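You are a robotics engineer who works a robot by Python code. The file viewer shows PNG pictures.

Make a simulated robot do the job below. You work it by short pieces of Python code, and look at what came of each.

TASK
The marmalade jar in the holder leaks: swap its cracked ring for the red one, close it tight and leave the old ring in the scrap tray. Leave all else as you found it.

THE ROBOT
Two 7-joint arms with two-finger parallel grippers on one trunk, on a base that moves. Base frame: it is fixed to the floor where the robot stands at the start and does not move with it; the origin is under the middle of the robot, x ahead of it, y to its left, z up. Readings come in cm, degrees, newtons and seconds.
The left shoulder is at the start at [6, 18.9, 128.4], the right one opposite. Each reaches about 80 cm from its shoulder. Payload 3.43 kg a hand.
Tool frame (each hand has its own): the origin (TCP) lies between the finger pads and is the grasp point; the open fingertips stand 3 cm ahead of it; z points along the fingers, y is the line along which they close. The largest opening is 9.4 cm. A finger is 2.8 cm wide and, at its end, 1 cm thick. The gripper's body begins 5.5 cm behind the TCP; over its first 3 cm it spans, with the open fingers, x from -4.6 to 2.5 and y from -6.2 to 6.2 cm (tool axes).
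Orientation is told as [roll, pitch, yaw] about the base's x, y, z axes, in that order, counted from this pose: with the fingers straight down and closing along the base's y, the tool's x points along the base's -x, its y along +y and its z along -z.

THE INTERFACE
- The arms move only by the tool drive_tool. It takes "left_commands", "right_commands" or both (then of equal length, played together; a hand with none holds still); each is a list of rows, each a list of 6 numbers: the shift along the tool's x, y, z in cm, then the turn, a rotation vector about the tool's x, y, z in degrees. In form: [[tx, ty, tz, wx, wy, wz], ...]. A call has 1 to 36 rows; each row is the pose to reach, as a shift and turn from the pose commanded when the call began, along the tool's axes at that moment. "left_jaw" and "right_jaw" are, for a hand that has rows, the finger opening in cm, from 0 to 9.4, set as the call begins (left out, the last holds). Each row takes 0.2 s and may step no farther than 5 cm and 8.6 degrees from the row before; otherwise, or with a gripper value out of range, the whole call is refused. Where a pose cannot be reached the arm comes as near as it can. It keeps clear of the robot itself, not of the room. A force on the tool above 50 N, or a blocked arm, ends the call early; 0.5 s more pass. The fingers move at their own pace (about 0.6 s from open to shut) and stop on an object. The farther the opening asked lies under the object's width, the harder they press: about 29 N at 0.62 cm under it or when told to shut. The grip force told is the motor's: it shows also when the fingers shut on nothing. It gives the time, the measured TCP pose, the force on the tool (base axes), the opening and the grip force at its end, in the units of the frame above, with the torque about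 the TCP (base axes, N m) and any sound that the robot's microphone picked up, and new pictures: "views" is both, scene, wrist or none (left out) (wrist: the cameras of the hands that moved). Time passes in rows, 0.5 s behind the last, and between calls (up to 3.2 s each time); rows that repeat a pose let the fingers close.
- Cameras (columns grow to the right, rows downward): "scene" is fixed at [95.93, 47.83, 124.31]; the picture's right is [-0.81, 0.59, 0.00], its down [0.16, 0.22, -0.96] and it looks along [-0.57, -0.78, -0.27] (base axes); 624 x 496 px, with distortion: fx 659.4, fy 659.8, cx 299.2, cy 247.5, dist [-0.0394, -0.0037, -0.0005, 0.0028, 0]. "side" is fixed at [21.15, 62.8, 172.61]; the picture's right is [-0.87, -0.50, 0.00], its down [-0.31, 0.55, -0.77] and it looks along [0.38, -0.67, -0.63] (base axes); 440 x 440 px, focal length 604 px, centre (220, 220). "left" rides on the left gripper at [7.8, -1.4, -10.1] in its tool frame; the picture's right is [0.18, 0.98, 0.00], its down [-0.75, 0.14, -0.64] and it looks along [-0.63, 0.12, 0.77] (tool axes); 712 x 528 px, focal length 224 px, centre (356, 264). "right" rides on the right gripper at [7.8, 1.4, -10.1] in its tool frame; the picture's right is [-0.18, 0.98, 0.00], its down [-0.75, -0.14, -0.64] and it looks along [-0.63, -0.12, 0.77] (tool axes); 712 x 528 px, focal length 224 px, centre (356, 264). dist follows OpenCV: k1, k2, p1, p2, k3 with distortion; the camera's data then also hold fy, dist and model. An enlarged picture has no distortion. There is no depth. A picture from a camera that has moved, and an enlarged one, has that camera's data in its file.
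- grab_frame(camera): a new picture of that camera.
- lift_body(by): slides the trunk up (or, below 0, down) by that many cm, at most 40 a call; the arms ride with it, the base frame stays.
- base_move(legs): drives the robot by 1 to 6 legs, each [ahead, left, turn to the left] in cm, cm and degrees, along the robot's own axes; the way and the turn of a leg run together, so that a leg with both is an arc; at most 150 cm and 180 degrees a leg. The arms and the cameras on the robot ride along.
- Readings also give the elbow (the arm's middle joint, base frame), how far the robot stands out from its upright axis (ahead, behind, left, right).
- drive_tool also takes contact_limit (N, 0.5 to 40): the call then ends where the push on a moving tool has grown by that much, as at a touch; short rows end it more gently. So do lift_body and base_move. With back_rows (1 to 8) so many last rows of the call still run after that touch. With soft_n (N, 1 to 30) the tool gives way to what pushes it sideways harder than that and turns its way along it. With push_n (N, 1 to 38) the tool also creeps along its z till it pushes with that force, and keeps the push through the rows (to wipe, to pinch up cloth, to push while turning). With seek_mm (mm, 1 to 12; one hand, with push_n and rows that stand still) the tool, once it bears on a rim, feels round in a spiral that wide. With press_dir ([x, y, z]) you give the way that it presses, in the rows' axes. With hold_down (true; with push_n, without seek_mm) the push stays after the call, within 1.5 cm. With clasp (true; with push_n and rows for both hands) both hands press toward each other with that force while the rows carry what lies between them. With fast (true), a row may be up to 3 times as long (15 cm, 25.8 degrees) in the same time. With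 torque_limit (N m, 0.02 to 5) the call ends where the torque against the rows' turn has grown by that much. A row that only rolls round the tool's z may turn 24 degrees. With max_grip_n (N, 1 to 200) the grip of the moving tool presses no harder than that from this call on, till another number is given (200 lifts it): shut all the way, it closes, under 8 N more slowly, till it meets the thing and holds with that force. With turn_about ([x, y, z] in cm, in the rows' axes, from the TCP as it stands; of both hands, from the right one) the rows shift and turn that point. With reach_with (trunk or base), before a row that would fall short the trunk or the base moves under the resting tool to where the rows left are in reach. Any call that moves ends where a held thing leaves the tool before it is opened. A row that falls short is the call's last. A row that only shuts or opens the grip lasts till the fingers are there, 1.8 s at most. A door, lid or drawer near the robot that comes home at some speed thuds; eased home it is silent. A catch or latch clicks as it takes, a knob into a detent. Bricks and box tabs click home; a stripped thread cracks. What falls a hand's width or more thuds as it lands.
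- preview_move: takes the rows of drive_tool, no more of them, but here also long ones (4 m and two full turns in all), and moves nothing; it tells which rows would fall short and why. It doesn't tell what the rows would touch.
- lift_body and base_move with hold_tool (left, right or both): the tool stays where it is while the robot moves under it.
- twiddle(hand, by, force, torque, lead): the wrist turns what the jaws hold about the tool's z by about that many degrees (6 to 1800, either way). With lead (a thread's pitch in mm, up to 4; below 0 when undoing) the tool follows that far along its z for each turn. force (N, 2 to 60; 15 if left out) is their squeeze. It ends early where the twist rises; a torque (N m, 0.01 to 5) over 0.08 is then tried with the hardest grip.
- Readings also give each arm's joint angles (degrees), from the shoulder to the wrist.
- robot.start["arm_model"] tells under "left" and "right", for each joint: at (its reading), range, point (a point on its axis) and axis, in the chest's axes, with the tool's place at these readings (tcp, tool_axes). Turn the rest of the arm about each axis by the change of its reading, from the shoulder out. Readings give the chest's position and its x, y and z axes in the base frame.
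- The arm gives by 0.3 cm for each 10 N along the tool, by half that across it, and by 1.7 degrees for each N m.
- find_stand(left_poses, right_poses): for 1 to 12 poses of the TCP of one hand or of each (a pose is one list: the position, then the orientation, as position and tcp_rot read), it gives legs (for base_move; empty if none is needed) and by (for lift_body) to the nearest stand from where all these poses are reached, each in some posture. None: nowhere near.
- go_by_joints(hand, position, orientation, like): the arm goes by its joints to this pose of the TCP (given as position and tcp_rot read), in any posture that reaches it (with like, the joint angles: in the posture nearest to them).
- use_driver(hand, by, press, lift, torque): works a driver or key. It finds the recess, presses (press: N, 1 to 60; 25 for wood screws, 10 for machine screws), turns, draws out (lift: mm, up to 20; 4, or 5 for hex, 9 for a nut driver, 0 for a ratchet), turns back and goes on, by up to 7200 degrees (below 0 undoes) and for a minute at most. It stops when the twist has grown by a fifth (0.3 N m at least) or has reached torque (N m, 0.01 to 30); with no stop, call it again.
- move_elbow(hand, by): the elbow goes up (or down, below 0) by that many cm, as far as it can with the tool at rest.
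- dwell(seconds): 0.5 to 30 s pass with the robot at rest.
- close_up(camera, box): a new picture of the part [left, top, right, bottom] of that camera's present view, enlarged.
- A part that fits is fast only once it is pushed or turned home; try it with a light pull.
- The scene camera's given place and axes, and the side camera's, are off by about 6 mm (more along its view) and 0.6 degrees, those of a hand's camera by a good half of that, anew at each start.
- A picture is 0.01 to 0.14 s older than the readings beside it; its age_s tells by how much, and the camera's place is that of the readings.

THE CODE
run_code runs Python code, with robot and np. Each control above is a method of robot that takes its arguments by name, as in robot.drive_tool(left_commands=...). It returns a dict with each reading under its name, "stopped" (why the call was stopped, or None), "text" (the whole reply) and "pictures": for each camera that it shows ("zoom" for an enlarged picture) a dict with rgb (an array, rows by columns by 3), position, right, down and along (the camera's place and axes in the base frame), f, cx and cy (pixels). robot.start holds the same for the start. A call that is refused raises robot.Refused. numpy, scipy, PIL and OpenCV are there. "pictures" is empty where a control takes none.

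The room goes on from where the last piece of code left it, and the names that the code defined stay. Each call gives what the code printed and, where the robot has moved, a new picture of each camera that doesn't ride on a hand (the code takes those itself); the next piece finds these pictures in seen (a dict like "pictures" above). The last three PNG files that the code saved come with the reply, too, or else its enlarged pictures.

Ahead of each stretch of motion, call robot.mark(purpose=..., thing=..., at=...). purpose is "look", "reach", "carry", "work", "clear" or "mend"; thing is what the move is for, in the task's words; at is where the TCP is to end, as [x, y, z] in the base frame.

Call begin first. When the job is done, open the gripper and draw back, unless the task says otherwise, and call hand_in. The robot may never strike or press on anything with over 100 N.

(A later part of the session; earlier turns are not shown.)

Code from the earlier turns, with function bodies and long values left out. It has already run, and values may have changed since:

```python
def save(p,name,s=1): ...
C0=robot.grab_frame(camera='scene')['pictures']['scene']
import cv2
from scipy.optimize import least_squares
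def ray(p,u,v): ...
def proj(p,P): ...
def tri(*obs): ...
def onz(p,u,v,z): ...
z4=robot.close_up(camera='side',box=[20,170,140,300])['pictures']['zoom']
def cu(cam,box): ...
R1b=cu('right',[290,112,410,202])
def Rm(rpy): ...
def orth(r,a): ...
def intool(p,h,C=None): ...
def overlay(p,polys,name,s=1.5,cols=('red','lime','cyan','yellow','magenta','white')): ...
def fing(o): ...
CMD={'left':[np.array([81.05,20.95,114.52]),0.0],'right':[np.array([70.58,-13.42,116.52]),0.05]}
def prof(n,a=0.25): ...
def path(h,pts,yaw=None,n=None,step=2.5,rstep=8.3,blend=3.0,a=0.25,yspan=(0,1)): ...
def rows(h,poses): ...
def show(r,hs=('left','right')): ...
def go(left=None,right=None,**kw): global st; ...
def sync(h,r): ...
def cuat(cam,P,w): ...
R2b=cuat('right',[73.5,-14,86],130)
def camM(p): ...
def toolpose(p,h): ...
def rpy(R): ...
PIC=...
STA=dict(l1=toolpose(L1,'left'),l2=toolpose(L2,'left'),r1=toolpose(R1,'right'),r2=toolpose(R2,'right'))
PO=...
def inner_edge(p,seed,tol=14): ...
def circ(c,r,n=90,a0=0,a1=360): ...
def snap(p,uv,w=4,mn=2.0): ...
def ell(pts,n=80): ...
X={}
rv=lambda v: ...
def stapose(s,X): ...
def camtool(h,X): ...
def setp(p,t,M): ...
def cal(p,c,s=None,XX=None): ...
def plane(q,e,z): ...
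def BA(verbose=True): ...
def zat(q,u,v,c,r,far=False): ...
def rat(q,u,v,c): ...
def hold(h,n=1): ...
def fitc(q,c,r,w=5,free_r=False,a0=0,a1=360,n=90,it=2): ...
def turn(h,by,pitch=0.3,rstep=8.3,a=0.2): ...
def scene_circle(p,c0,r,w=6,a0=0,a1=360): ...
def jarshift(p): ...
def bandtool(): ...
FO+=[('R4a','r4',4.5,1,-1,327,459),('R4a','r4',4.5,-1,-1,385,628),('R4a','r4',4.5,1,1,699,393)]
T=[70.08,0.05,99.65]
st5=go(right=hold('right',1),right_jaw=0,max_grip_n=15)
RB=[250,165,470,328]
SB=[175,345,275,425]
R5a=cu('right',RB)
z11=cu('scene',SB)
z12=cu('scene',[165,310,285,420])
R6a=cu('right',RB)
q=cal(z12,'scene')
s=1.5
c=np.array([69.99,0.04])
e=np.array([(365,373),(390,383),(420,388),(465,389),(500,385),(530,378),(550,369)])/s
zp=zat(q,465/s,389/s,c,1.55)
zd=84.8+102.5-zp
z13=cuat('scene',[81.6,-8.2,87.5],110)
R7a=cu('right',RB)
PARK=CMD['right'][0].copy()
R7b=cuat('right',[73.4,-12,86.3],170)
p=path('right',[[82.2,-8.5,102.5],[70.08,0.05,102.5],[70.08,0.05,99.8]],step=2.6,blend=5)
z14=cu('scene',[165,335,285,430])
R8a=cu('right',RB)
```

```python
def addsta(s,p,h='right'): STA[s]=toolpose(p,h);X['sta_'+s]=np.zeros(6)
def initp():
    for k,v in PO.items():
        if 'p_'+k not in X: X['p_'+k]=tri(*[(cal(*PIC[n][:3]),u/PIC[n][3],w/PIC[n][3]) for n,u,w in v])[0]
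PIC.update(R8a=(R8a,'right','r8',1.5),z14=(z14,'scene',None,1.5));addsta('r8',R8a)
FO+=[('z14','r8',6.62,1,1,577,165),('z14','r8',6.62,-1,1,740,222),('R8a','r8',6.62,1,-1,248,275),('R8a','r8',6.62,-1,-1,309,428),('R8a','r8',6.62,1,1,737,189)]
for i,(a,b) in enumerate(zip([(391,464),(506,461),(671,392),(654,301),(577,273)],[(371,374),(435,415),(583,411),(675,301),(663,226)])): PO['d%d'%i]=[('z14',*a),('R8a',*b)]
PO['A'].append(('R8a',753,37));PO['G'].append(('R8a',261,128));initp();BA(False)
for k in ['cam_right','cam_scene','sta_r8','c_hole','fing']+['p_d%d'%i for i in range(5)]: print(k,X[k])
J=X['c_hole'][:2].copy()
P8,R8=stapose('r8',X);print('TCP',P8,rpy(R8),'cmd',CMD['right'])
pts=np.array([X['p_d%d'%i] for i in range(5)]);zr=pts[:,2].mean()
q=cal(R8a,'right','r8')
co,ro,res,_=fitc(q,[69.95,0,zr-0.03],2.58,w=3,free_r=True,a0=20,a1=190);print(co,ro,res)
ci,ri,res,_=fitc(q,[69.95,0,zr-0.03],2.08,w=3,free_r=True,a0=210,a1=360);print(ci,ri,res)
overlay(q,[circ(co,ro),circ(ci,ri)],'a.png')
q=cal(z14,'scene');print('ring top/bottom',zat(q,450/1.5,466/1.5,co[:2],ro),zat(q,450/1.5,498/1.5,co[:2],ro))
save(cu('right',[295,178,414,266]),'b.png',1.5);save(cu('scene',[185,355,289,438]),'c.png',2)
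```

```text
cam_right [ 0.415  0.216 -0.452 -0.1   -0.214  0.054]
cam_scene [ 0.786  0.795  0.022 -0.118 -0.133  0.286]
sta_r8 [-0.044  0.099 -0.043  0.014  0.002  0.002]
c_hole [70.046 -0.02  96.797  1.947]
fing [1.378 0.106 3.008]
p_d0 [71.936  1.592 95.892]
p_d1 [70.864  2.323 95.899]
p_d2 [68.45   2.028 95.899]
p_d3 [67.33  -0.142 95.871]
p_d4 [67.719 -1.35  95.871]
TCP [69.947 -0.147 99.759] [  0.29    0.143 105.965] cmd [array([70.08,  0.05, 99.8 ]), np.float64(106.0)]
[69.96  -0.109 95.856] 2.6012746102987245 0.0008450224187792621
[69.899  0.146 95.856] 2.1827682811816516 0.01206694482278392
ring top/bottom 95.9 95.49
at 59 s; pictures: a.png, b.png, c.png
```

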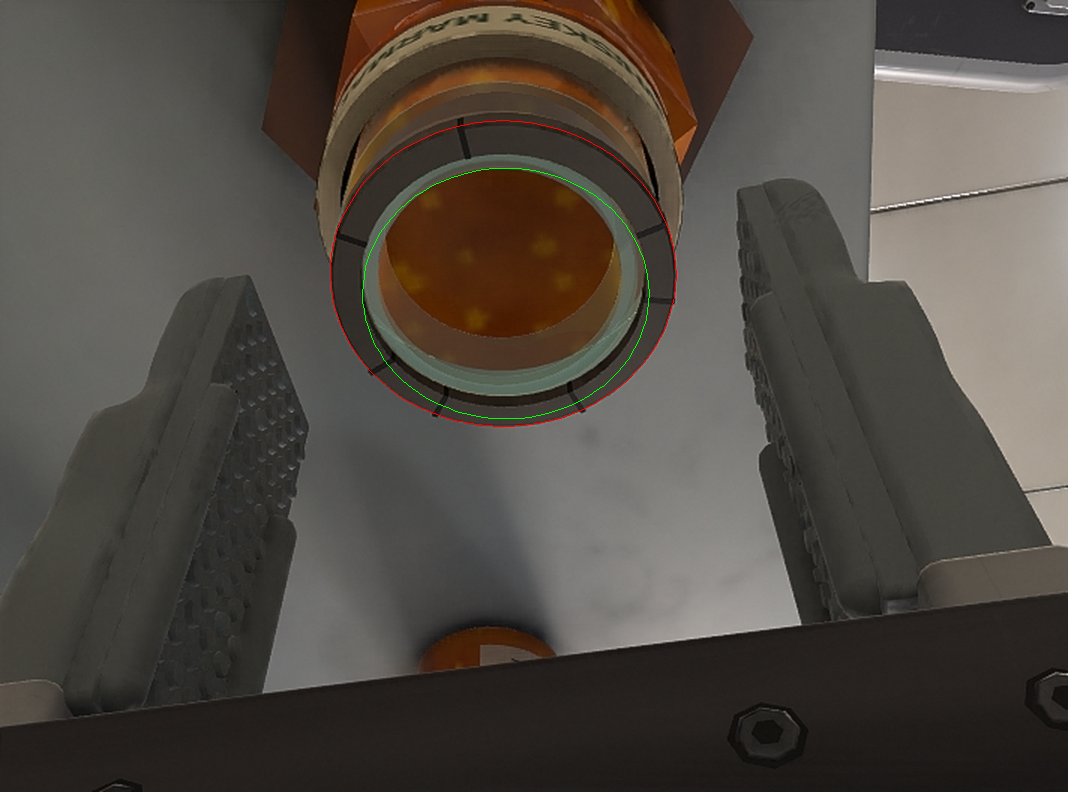

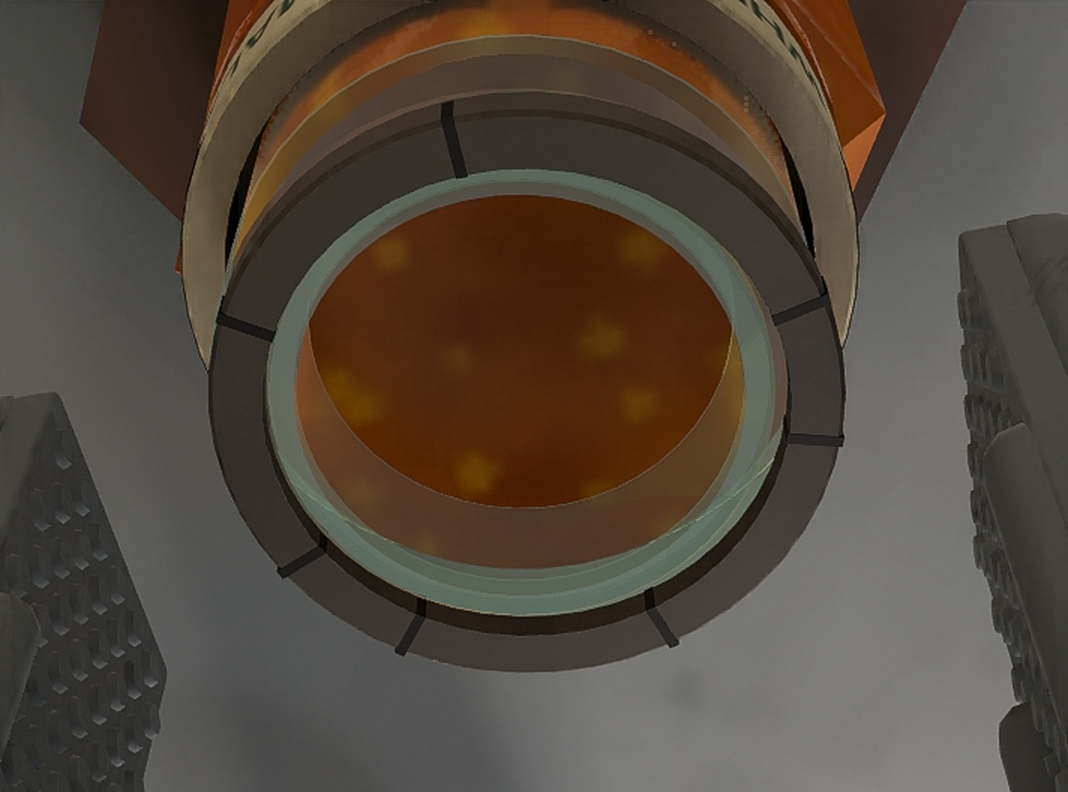

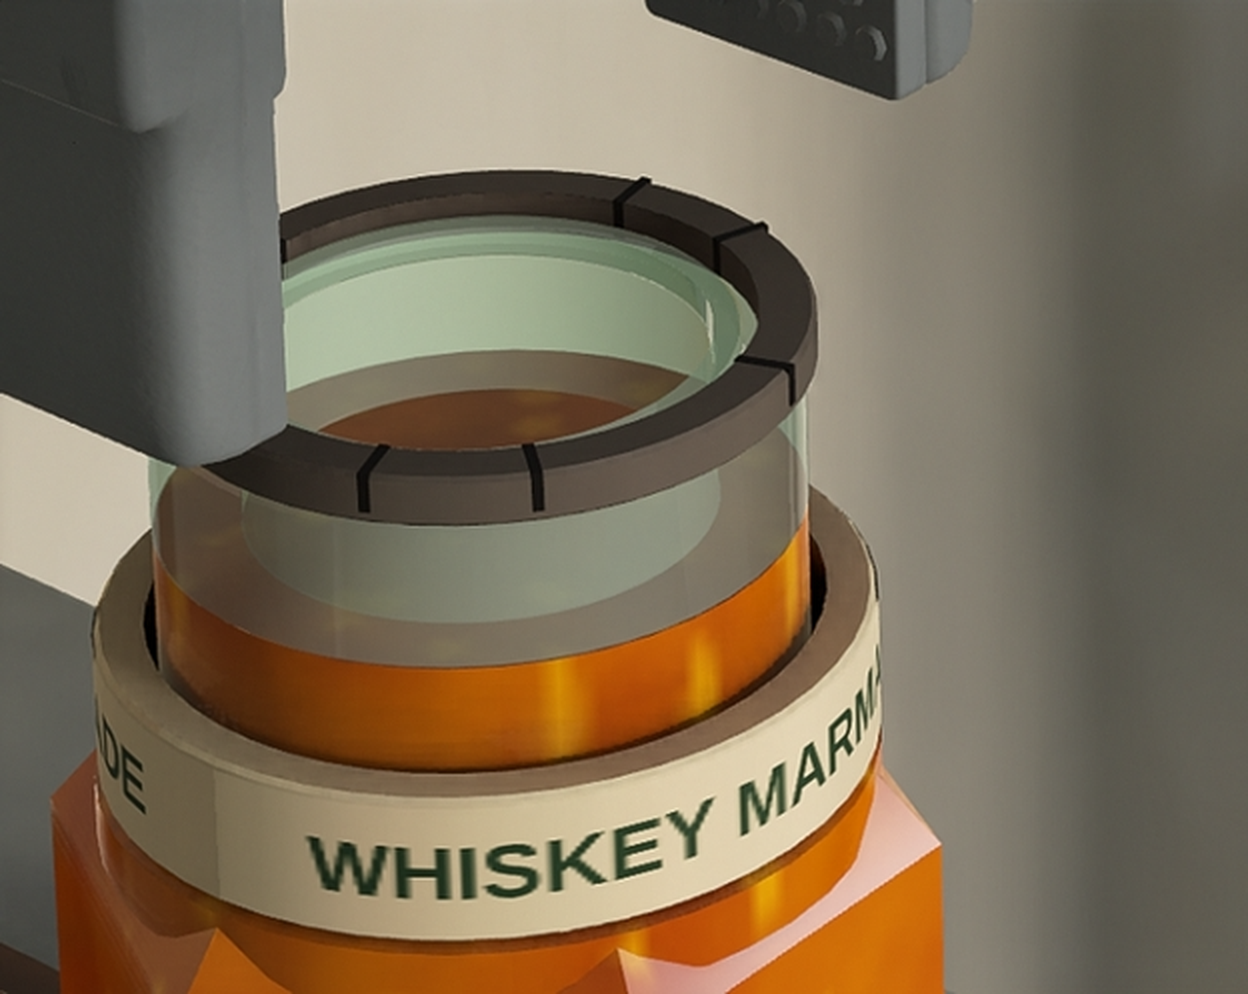

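```python
SB2=[165,335,285,430]
def tshift(p,ref,box):
    g=lambda a:cv2.cvtColor(a,cv2.COLOR_RGB2GRAY)
    l,t,r_,b=box;m=cv2.matchTemplate(g(p['rgb']),g(ref['rgb'][t:b,l:r_]),cv2.TM_CCOEFF_NORMED);_,s,_,o=cv2.minMaxLoc(m)
    return np.array([o[0]-l,o[1]-t]),round(s,2)
T=[70.09,0.07,98.57]
robot.mark(purpose='reach',thing="the cracked ring",at=T)
go(right=path('right',[T],n=3),right_jaw=6.0)
z15=cu('scene',SB2);d,s_=tshift(z15,z14,(455,95,535,156))
corner=P8+R8@np.array([-1.378,3.11,3.008]);tz=rat(cal(z15,'scene'),740/1.5+d[0],222/1.5+d[1],corner[:2]);print(d,s_,tz,'before',corner)
if 95.45<tz[1]<95.63:
    st9=go(right=hold('right',2),right_jaw=0,max_grip_n=8)
z16=cu('scene',SB2);R9a=cu('right',RB);print(toolpose(R9a,'right')[0])
save(z16,'a.png',1.5);save(R9a,'b.png',1.5)
```

```text
t 59.4 stopped: None
right [69.94, 0.04, 98.48] [0.1, -0.1, 105.9] F [0.0, 0.4, 0.2] M [-0.03, 0.0, 0.0] open 6.13 grip 0.1 J [-36.3, 32.5, 32.6, 106.5, 0.8, 8.2, -70.4] cmd [70.09  0.07 98.57] 106.0
  > right joints allow a turn about the tool's z of: [240.0, -100.0]
[-6 69] 0.96 (np.float64(0.051), np.float64(95.5)) before [66.566  0.311 96.763]
t 60.8 stopped: None
right [70.03, 0.11, 98.65] [0.2, 0.0, 105.8] F [0.1, 0.8, 0.0] M [-0.03, -0.03, -0.01] open 5.17 grip 5.7 J [-36.4, 32.6, 32.5, 106.4, 0.6, 8.6, -70.1] cmd [70.09  0.07 98.57] 106.0
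  > left_mean force: [0.06, 0.02, -0.3]
  > right_mean force: [-0.09, 0.02, 0.23]
  > right joints allow a turn about the tool's z of: [240.0, -100.0]
[70.046  0.174 98.684]
at 61 s; pictures: scene, side, a.png, b.png
```

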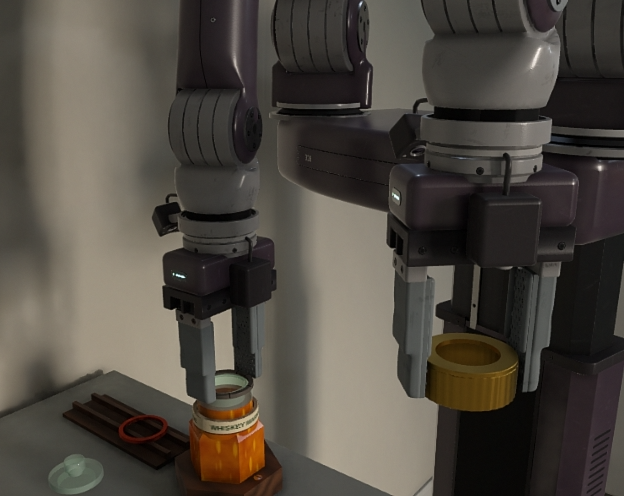

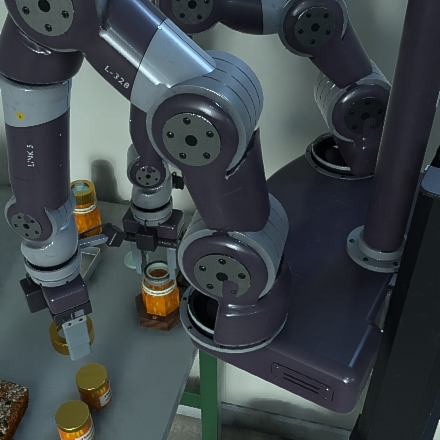

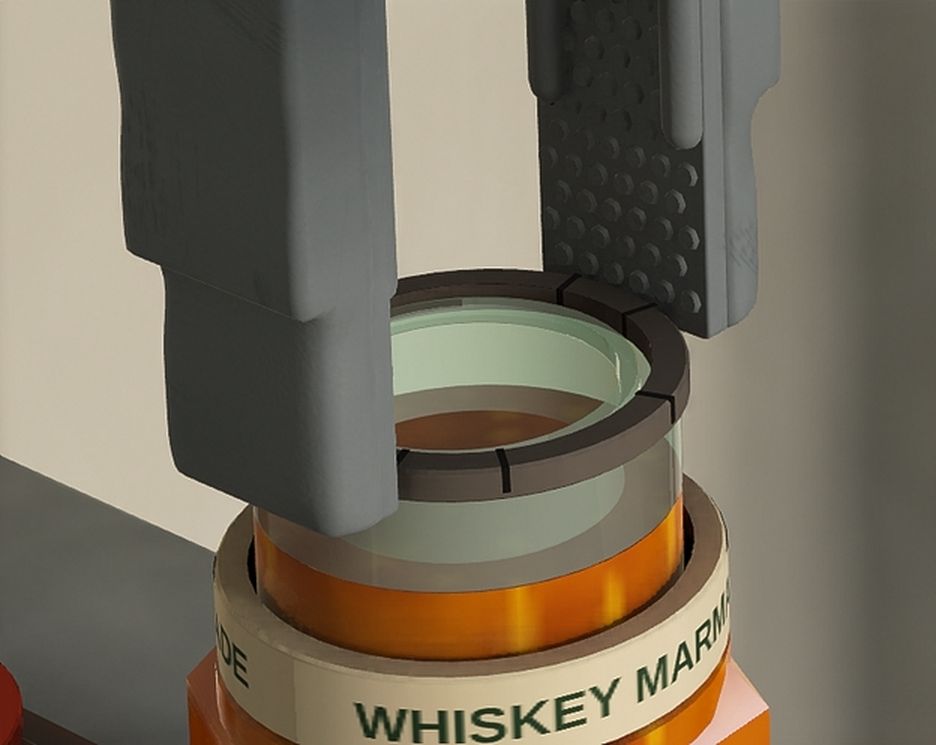

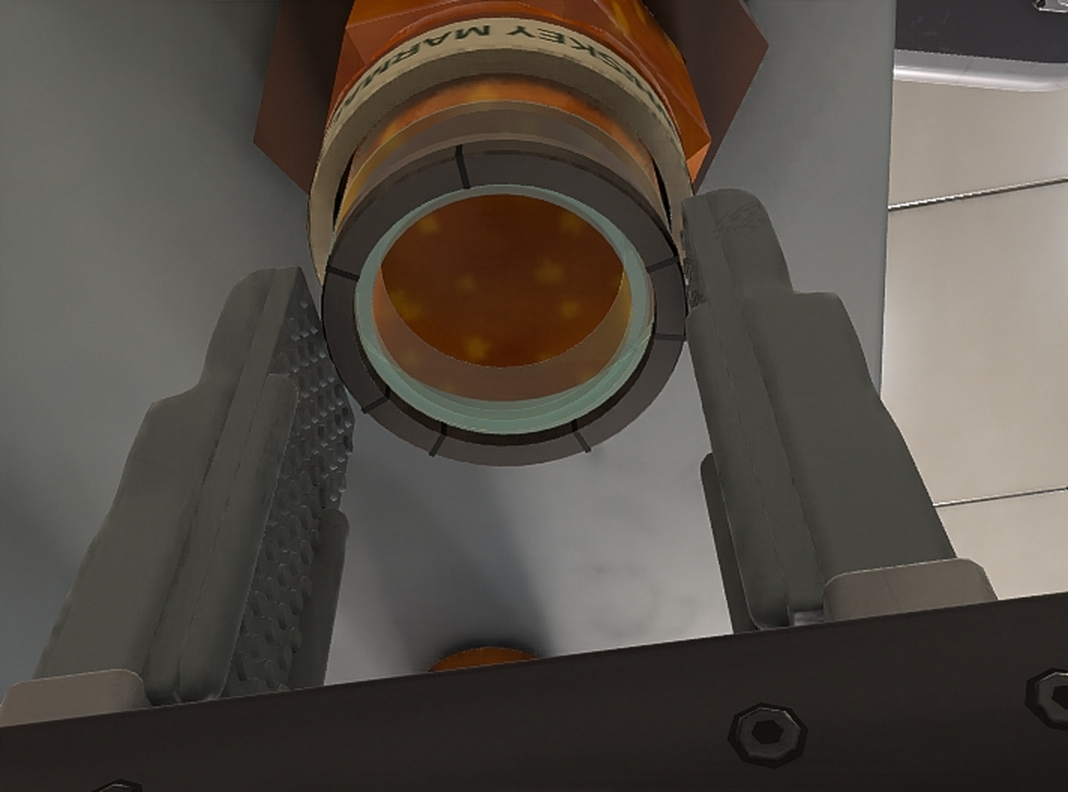

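```python
robot.mark(purpose='carry',thing="the cracked ring",at=[93.0,-0.4,88.5])
st10=go(right=path('right',[[70.09,0.07,100.6]],n=4))
z17=cu('scene',SB2);R10a=cu('right',RB);z18=cu('scene',[175,352,279,435]);z19=cu('side',[122,240,196,314])
save(z18,'a.png',2);save(R10a,'b.png',1.5);save(z19,'c.png',2)
p=path('right',[[93.0,-0.4,101.5],[93.0,-0.4,88.5]],yaw=65,step=2.6,blend=7,yspan=(0,0.7))
print(robot.preview_move(right_commands=rows('right',p))['text'])
print('jar2',onz(cal(z4,'side'),220,61,96.78))
```

```text
t 62.1 stopped: None
right [69.98, 0.14, 100.55] [0.2, 0.0, 105.8] F [-0.4, -0.6, 0.5] M [-0.01, 0.01, 0.02] open 5.17 grip 5.9 J [-36.3, 29.4, 31.4, 108.2, 0.6, 11.0, -70.2] cmd [ 70.09   0.07 100.6 ] 106.0
  > right joints allow a turn about the tool's z of: [240.0, -100.0]
every row is in reach
jar2 [ 97.45 -11.36  96.78]
at 62 s; pictures: scene, side, a.png, b.png, c.png
```

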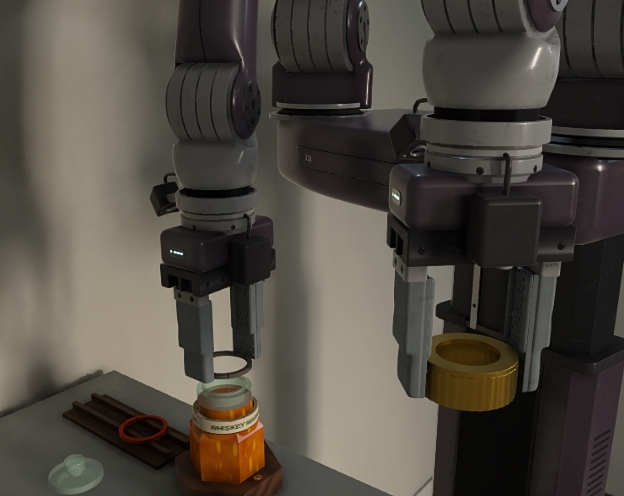

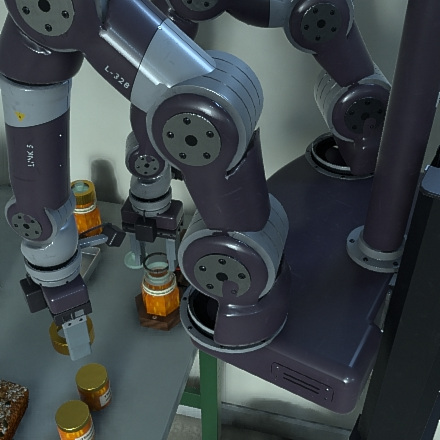

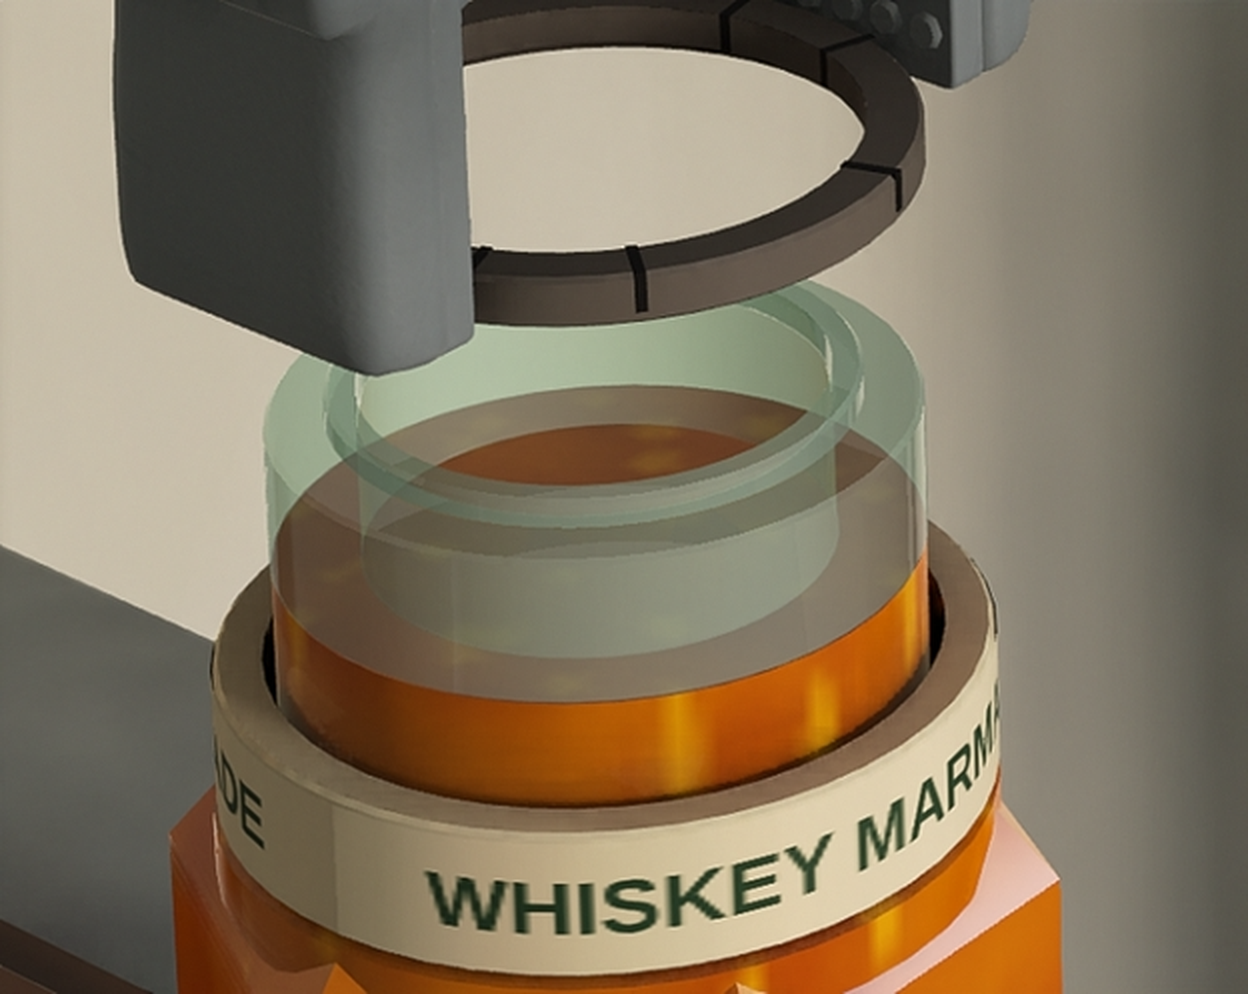

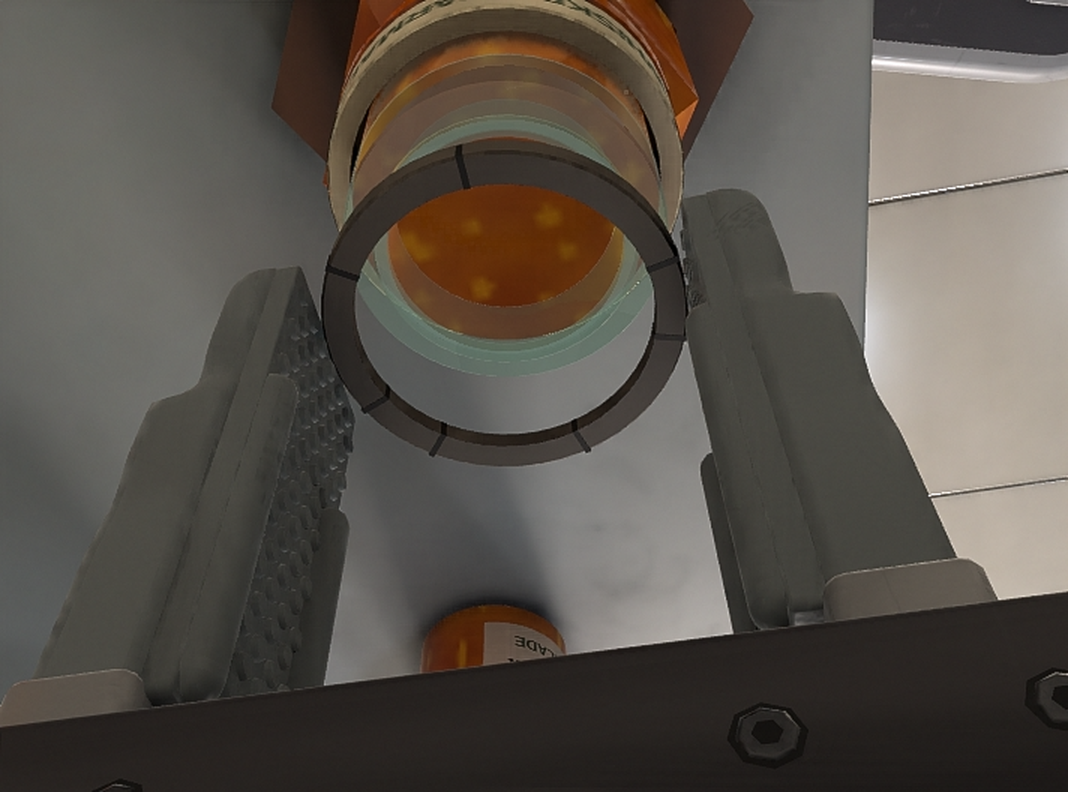

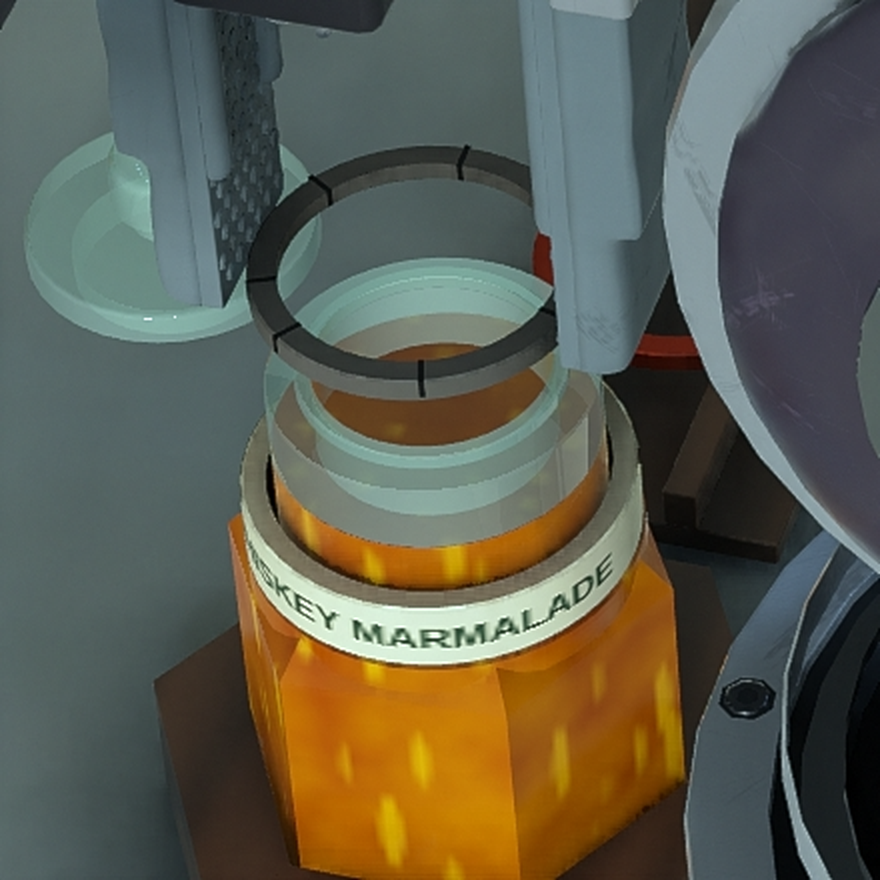

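```python
robot.mark(purpose='carry',thing="the cracked ring",at=[93.0,-0.4,88.3])
st11=go(right=path('right',[[93.0,-0.4,101.5],[93.0,-0.4,91.5]],yaw=63,step=2.6,blend=7,yspan=(0,0.7)))
R11a=cu('right',[215,130,495,338]);R11=robot.grab_frame(camera='right')['pictures']['right']
SB3=[175,352,279,435];SD3=[122,240,196,314]
zbare=cu('scene',SB3);sbare=cu('side',SD3)
q=cal(R11a,'right');P,R=toolpose(R11a,'right');print(P)
ft=[np.array([[1.4,s*2.6,3],[1.4,s*4.4,3],[-1.4,s*4.4,3],[-1.4,s*2.6,3],[1.4,s*2.6,3]])@R.T+P for s in (1,-1)]
for f in ft: f[:,2]=87.15
overlay(q,ft+[circ([P[0],P[1],85],2.6)],'a.png');save(R11,'b.png',1.5);save(zbare,'c.png',2)
```

```text
t 65.8 stopped: None
right [92.79, -0.37, 91.54] [0.0, -0.2, 63.2] F [-0.6, 0.9, 0.3] M [-0.01, 0.01, 0.02] open 5.17 grip 5.9 J [-20.7, 74.8, 11.0, 53.4, 0.1, 40.6, -42.4] cmd [93.  -0.4 91.5] 63.0
  > right joints allow a turn about the tool's z of: [210.0, -130.0]
[92.866 -0.505 91.593]
at 66 s; pictures: scene, side, a.png, b.png, c.png
```

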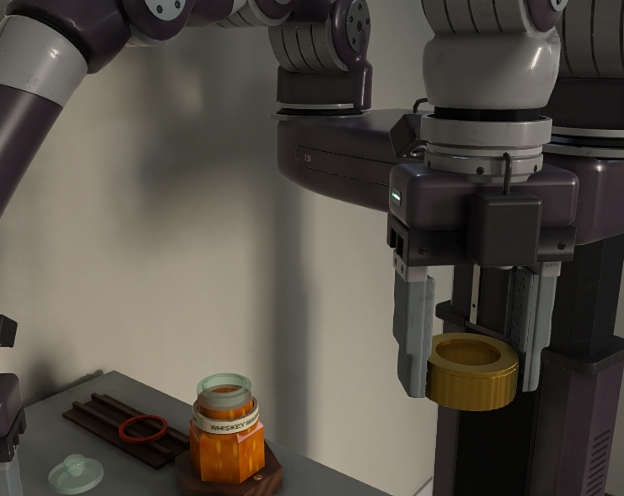

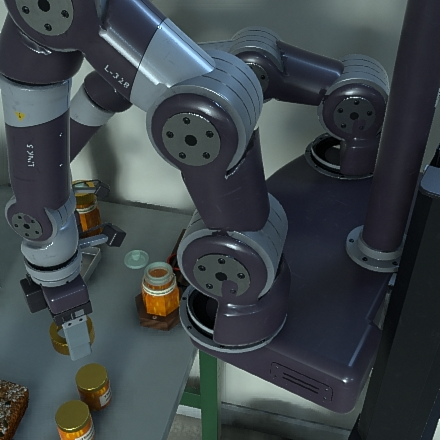

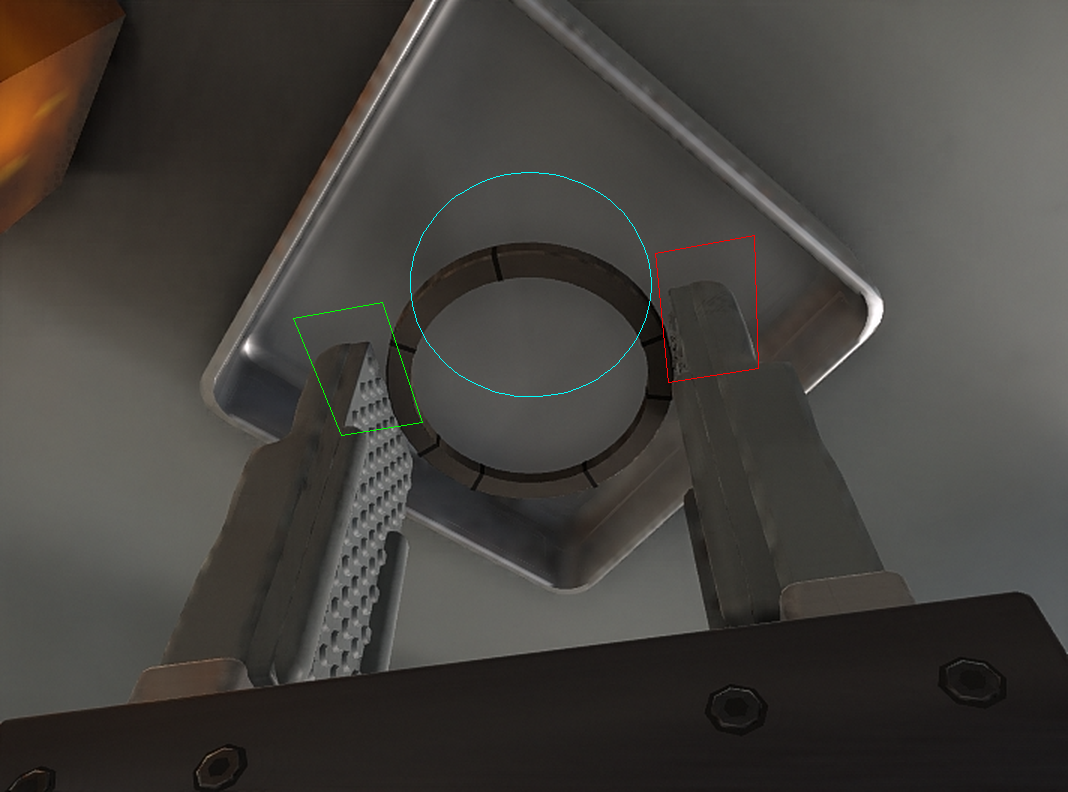

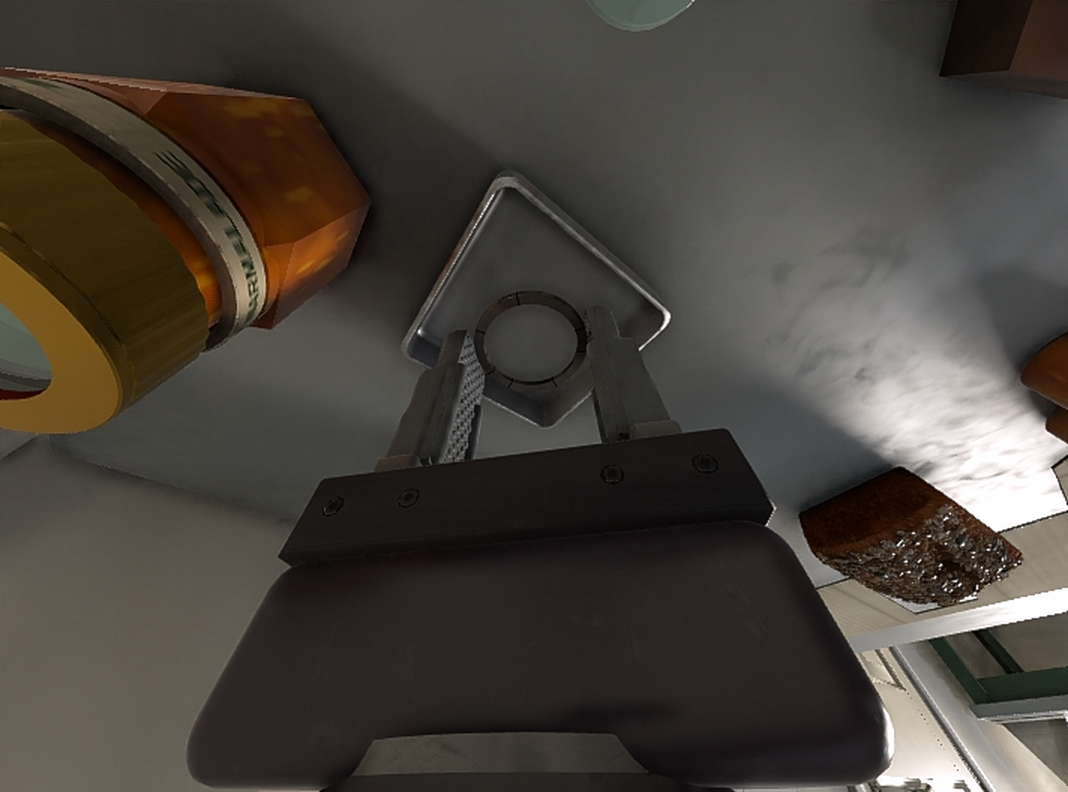

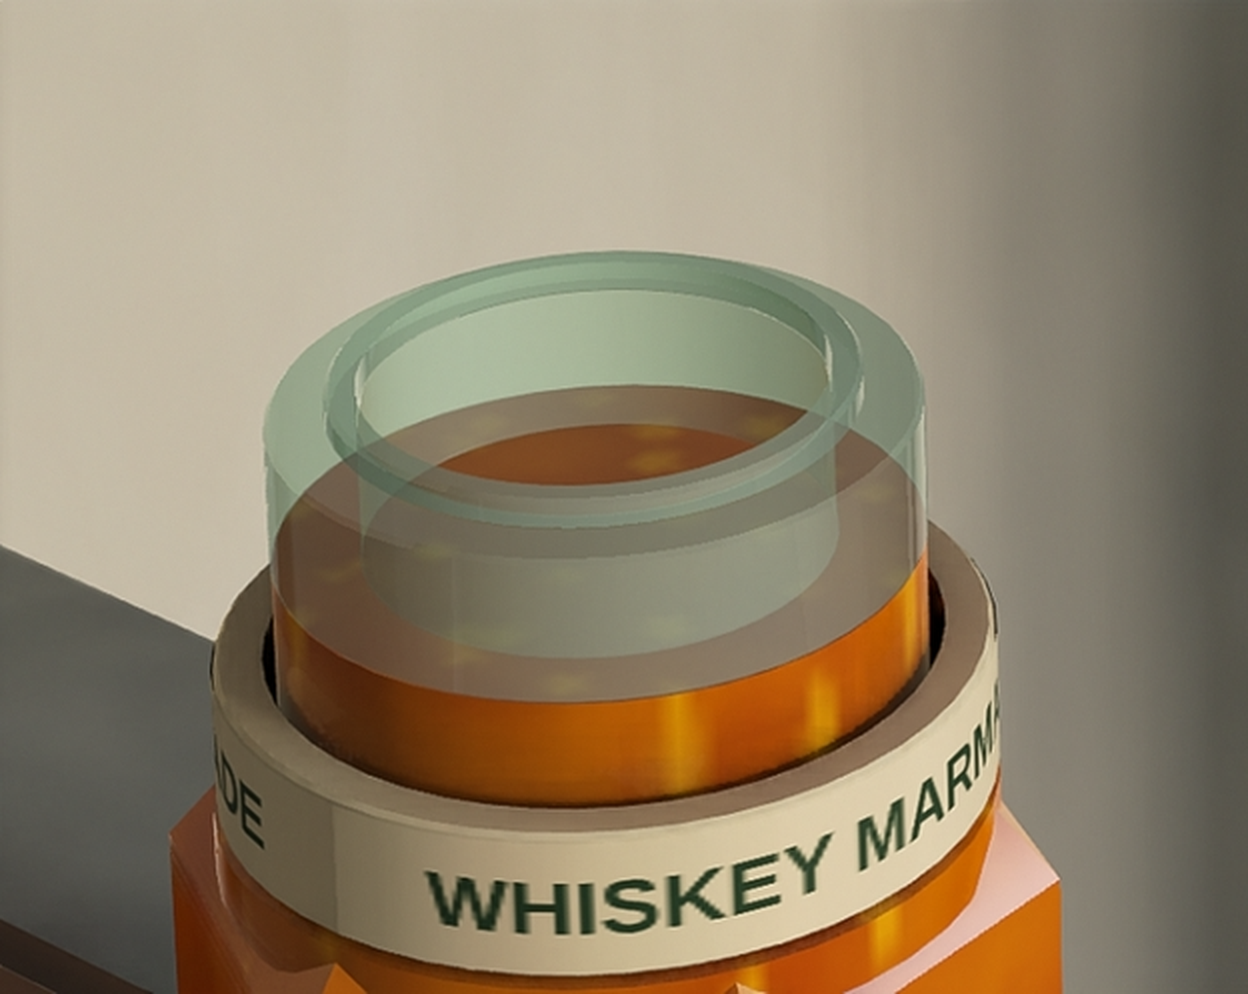

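```python
T=np.array([93.05,-0.4,88.2])
r=go(right=path('right',[T],n=8,a=0.15),contact_limit=3)
if r['stopped']: CMD['right']=[np.array([93.05,-0.4,r['right_position'][2]-0.05]),63.0]
R12=robot.grab_frame(camera='right')['pictures']['right'];save(R12,'a.png',1.5)
def redcont(p):
    im=cv2.GaussianBlur(p['rgb'],(3,3),0.7).astype(float)
    k=im[:,:,0]-1.9*im[:,:,1];m=((k>14)&(im[:,:,0]>45)&(im[:,:,2]>0.35*im[:,:,1])).astype(np.uint8)
    m=cv2.morphologyEx(m,cv2.MORPH_CLOSE,np.ones((3,3)))
    cs,_=cv2.findContours(m,cv2.RETR_CCOMP,cv2.CHAIN_APPROX_NONE);cs=sorted(cs,key=cv2.contourArea)[::-1]
    return [c[::5,0,:]+0.5 for c in cs[:2]]
def ringres(q,eo,ei,c,ro,ri,th=0.4):
    d=lambda e:np.array([np.linalg.norm(plane(q,e,z)[:,:2]-c[:2],axis=1) for z in (c[2],c[2]-th/2,c[2]-th)])
    return np.r_[d(eo).min(0)-ro,d(ei).max(0)-ri]
zr_=cuat('scene',[73,-11.5,87.3],104)
V=[(cal(R7b,'right'),R7b),(cal(R1b,'right','r1'),R1b),(cal(R2b,'right','r2'),R2b),(cal(zr_,'scene'),zr_)]
E=[redcont(p) for _,p in V]
s=least_squares(lambda x:np.concatenate([ringres(q,*e,x[:3],x[3],x[4]) for (q,_),e in zip(V,E)]),[73.4,-12,86.4,2.6,2.1],loss='cauchy',f_scale=.05)
print(s.x,[np.median(abs(ringres(q,*e,s.x[:3],*s.x[3:]))) for (q,_),e in zip(V,E)]);RED=s.x.copy()
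overlay(V[0][0],[circ(RED[:3],RED[3]),circ(RED[:3],RED[4])],'b.png');overlay(V[3][0],[circ(RED[:3],RED[3]),circ(RED[:3],RED[4])],'c.png')
```

```text
t 68.0 stopped: stopped in row 8 (right hand): the force on the tool changed by as much as was asked; the commanded pose now lies on the row's line, as far along as the tool got
right [92.93, -0.46, 88.55] [0.0, -0.2, 63.2] F [0.8, 0.6, 0.6] M [0.0, 0.01, -0.02] open 5.17 grip 5.8 J [-20.7, 81.1, 9.7, 48.4, 0.1, 40.6, -42.4] cmd [92.93 -0.46 88.55] 63.2
  > right joints allow a turn about the tool's z of: [210.0, -130.0]
  > stopped in row 8 (right hand): the force on the tool changed by as much as was asked; the commanded pose now lies on the row's line, as far along as the tool got
[ 73.617 -11.954  86.637   2.595   2.201] [np.float64(0.10330249373125122), np.float64(0.025861402333763994), np.float64(0.020019602359873545), np.float64(0.039876606366694434)]
at 68 s; pictures: scene, side, a.png, b.png, c.png
```

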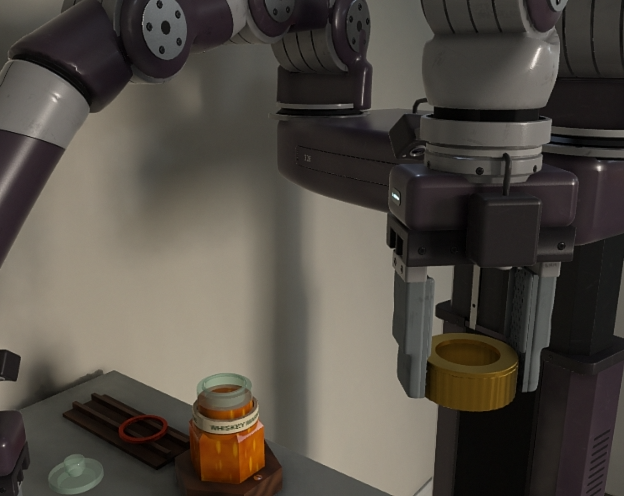

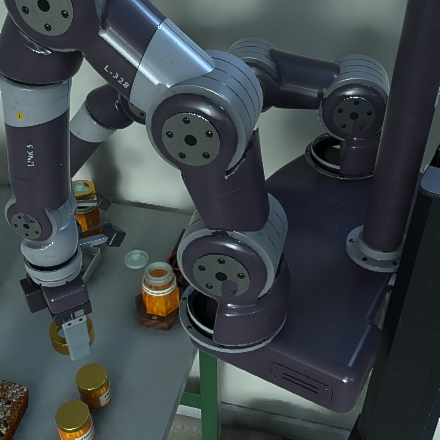

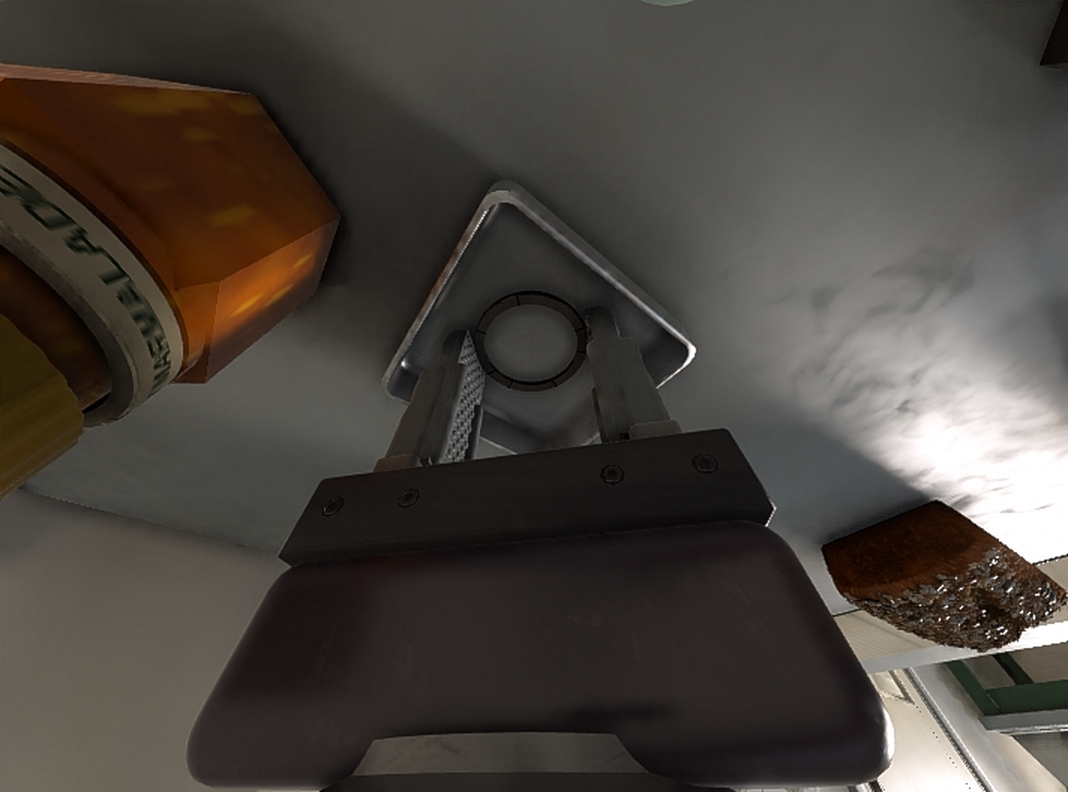

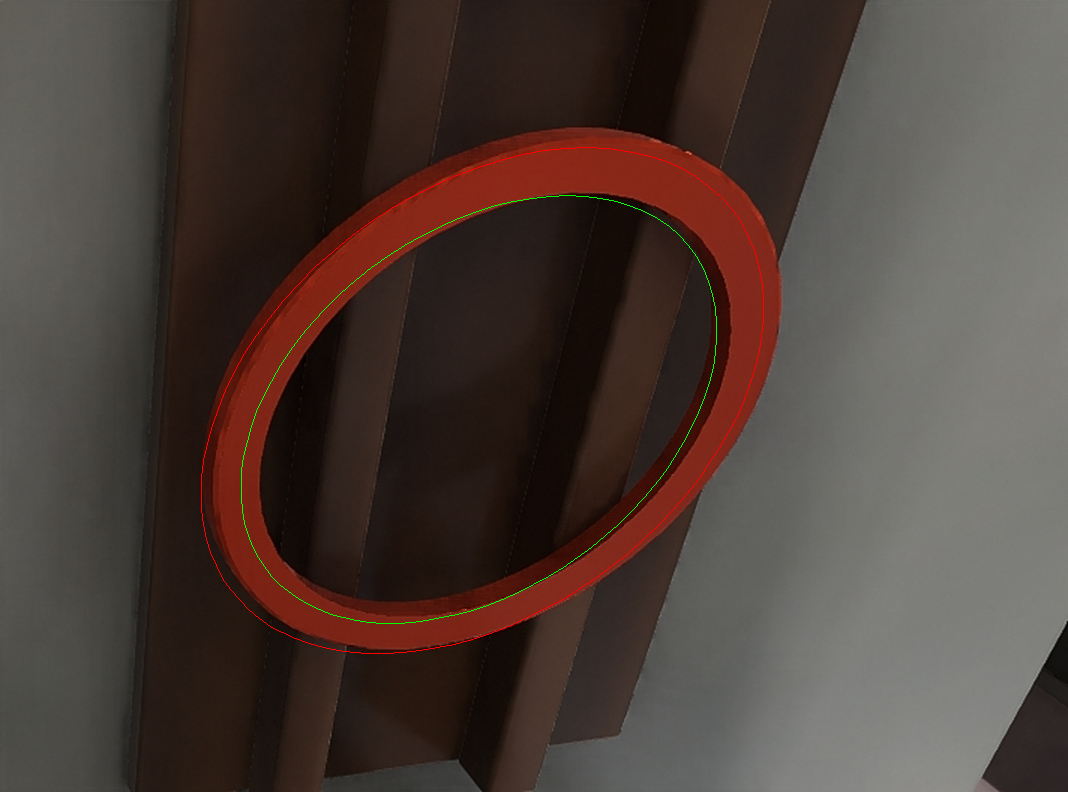

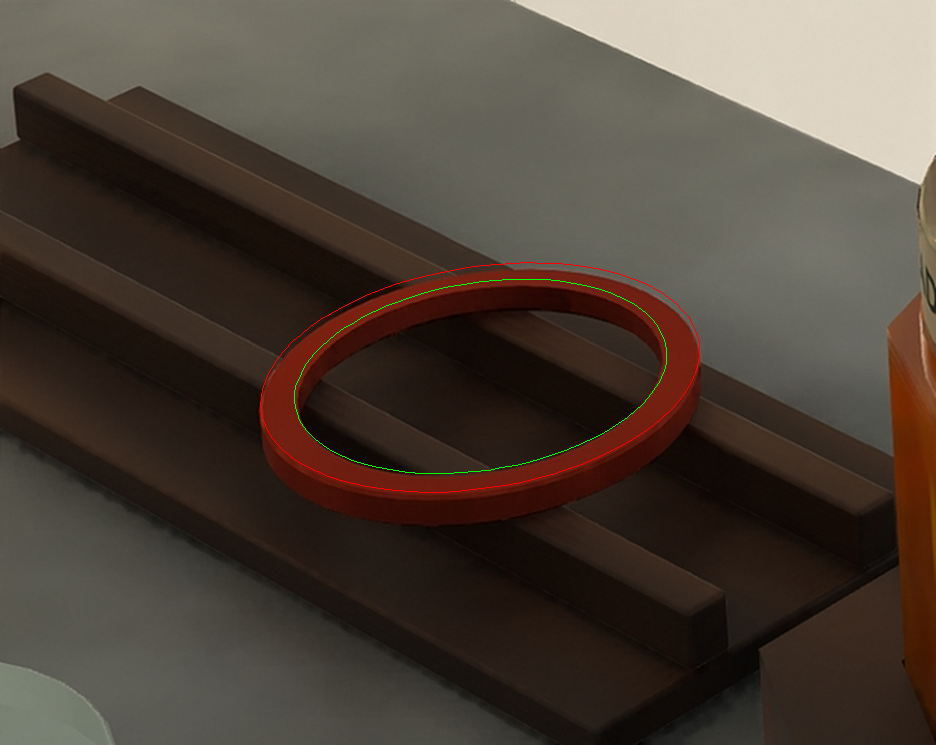

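```python
T=[73.65,-11.97,90.8]
robot.mark(purpose='reach',thing="the red ring",at=T)
p=path('right',[[93.05,-0.4,95.5],[73.65,-11.97,95],T],yaw=106,step=2.6,blend=3.5,yspan=(0.25,0.85))
st13=go(right=hold('right',2)+p,right_jaw=6.1)
R13a=cu('right',RB);SBR=[90,378,194,461];z20=cu('scene',SBR);R13=robot.grab_frame(camera='right')['pictures']['right']
print(toolpose(R13a,'right')[0],rpy(toolpose(R13a,'right')[1]))
save(z20,'a.png',1.5);save(R13a,'b.png',1.5);save(R13,'c.png',1.5)
```

```text
t 72.5 stopped: None
right [73.52, -11.88, 90.56] [0.0, 0.1, 105.8] F [-0.2, 0.1, -0.7] M [0.05, -0.01, 0.02] open 6.13 grip 0.0 J [-13.2, 47.2, 33.5, 102.3, -0.2, -3.1, -92.4] cmd [ 73.65 -11.97  90.8 ] 106.0
  > right joints allow a turn about the tool's z of: [360.0, -240.0]
[ 73.547 -11.99   90.699] [  0.147   0.054 105.846]
at 73 s; pictures: scene, side, a.png, b.png, c.png
```

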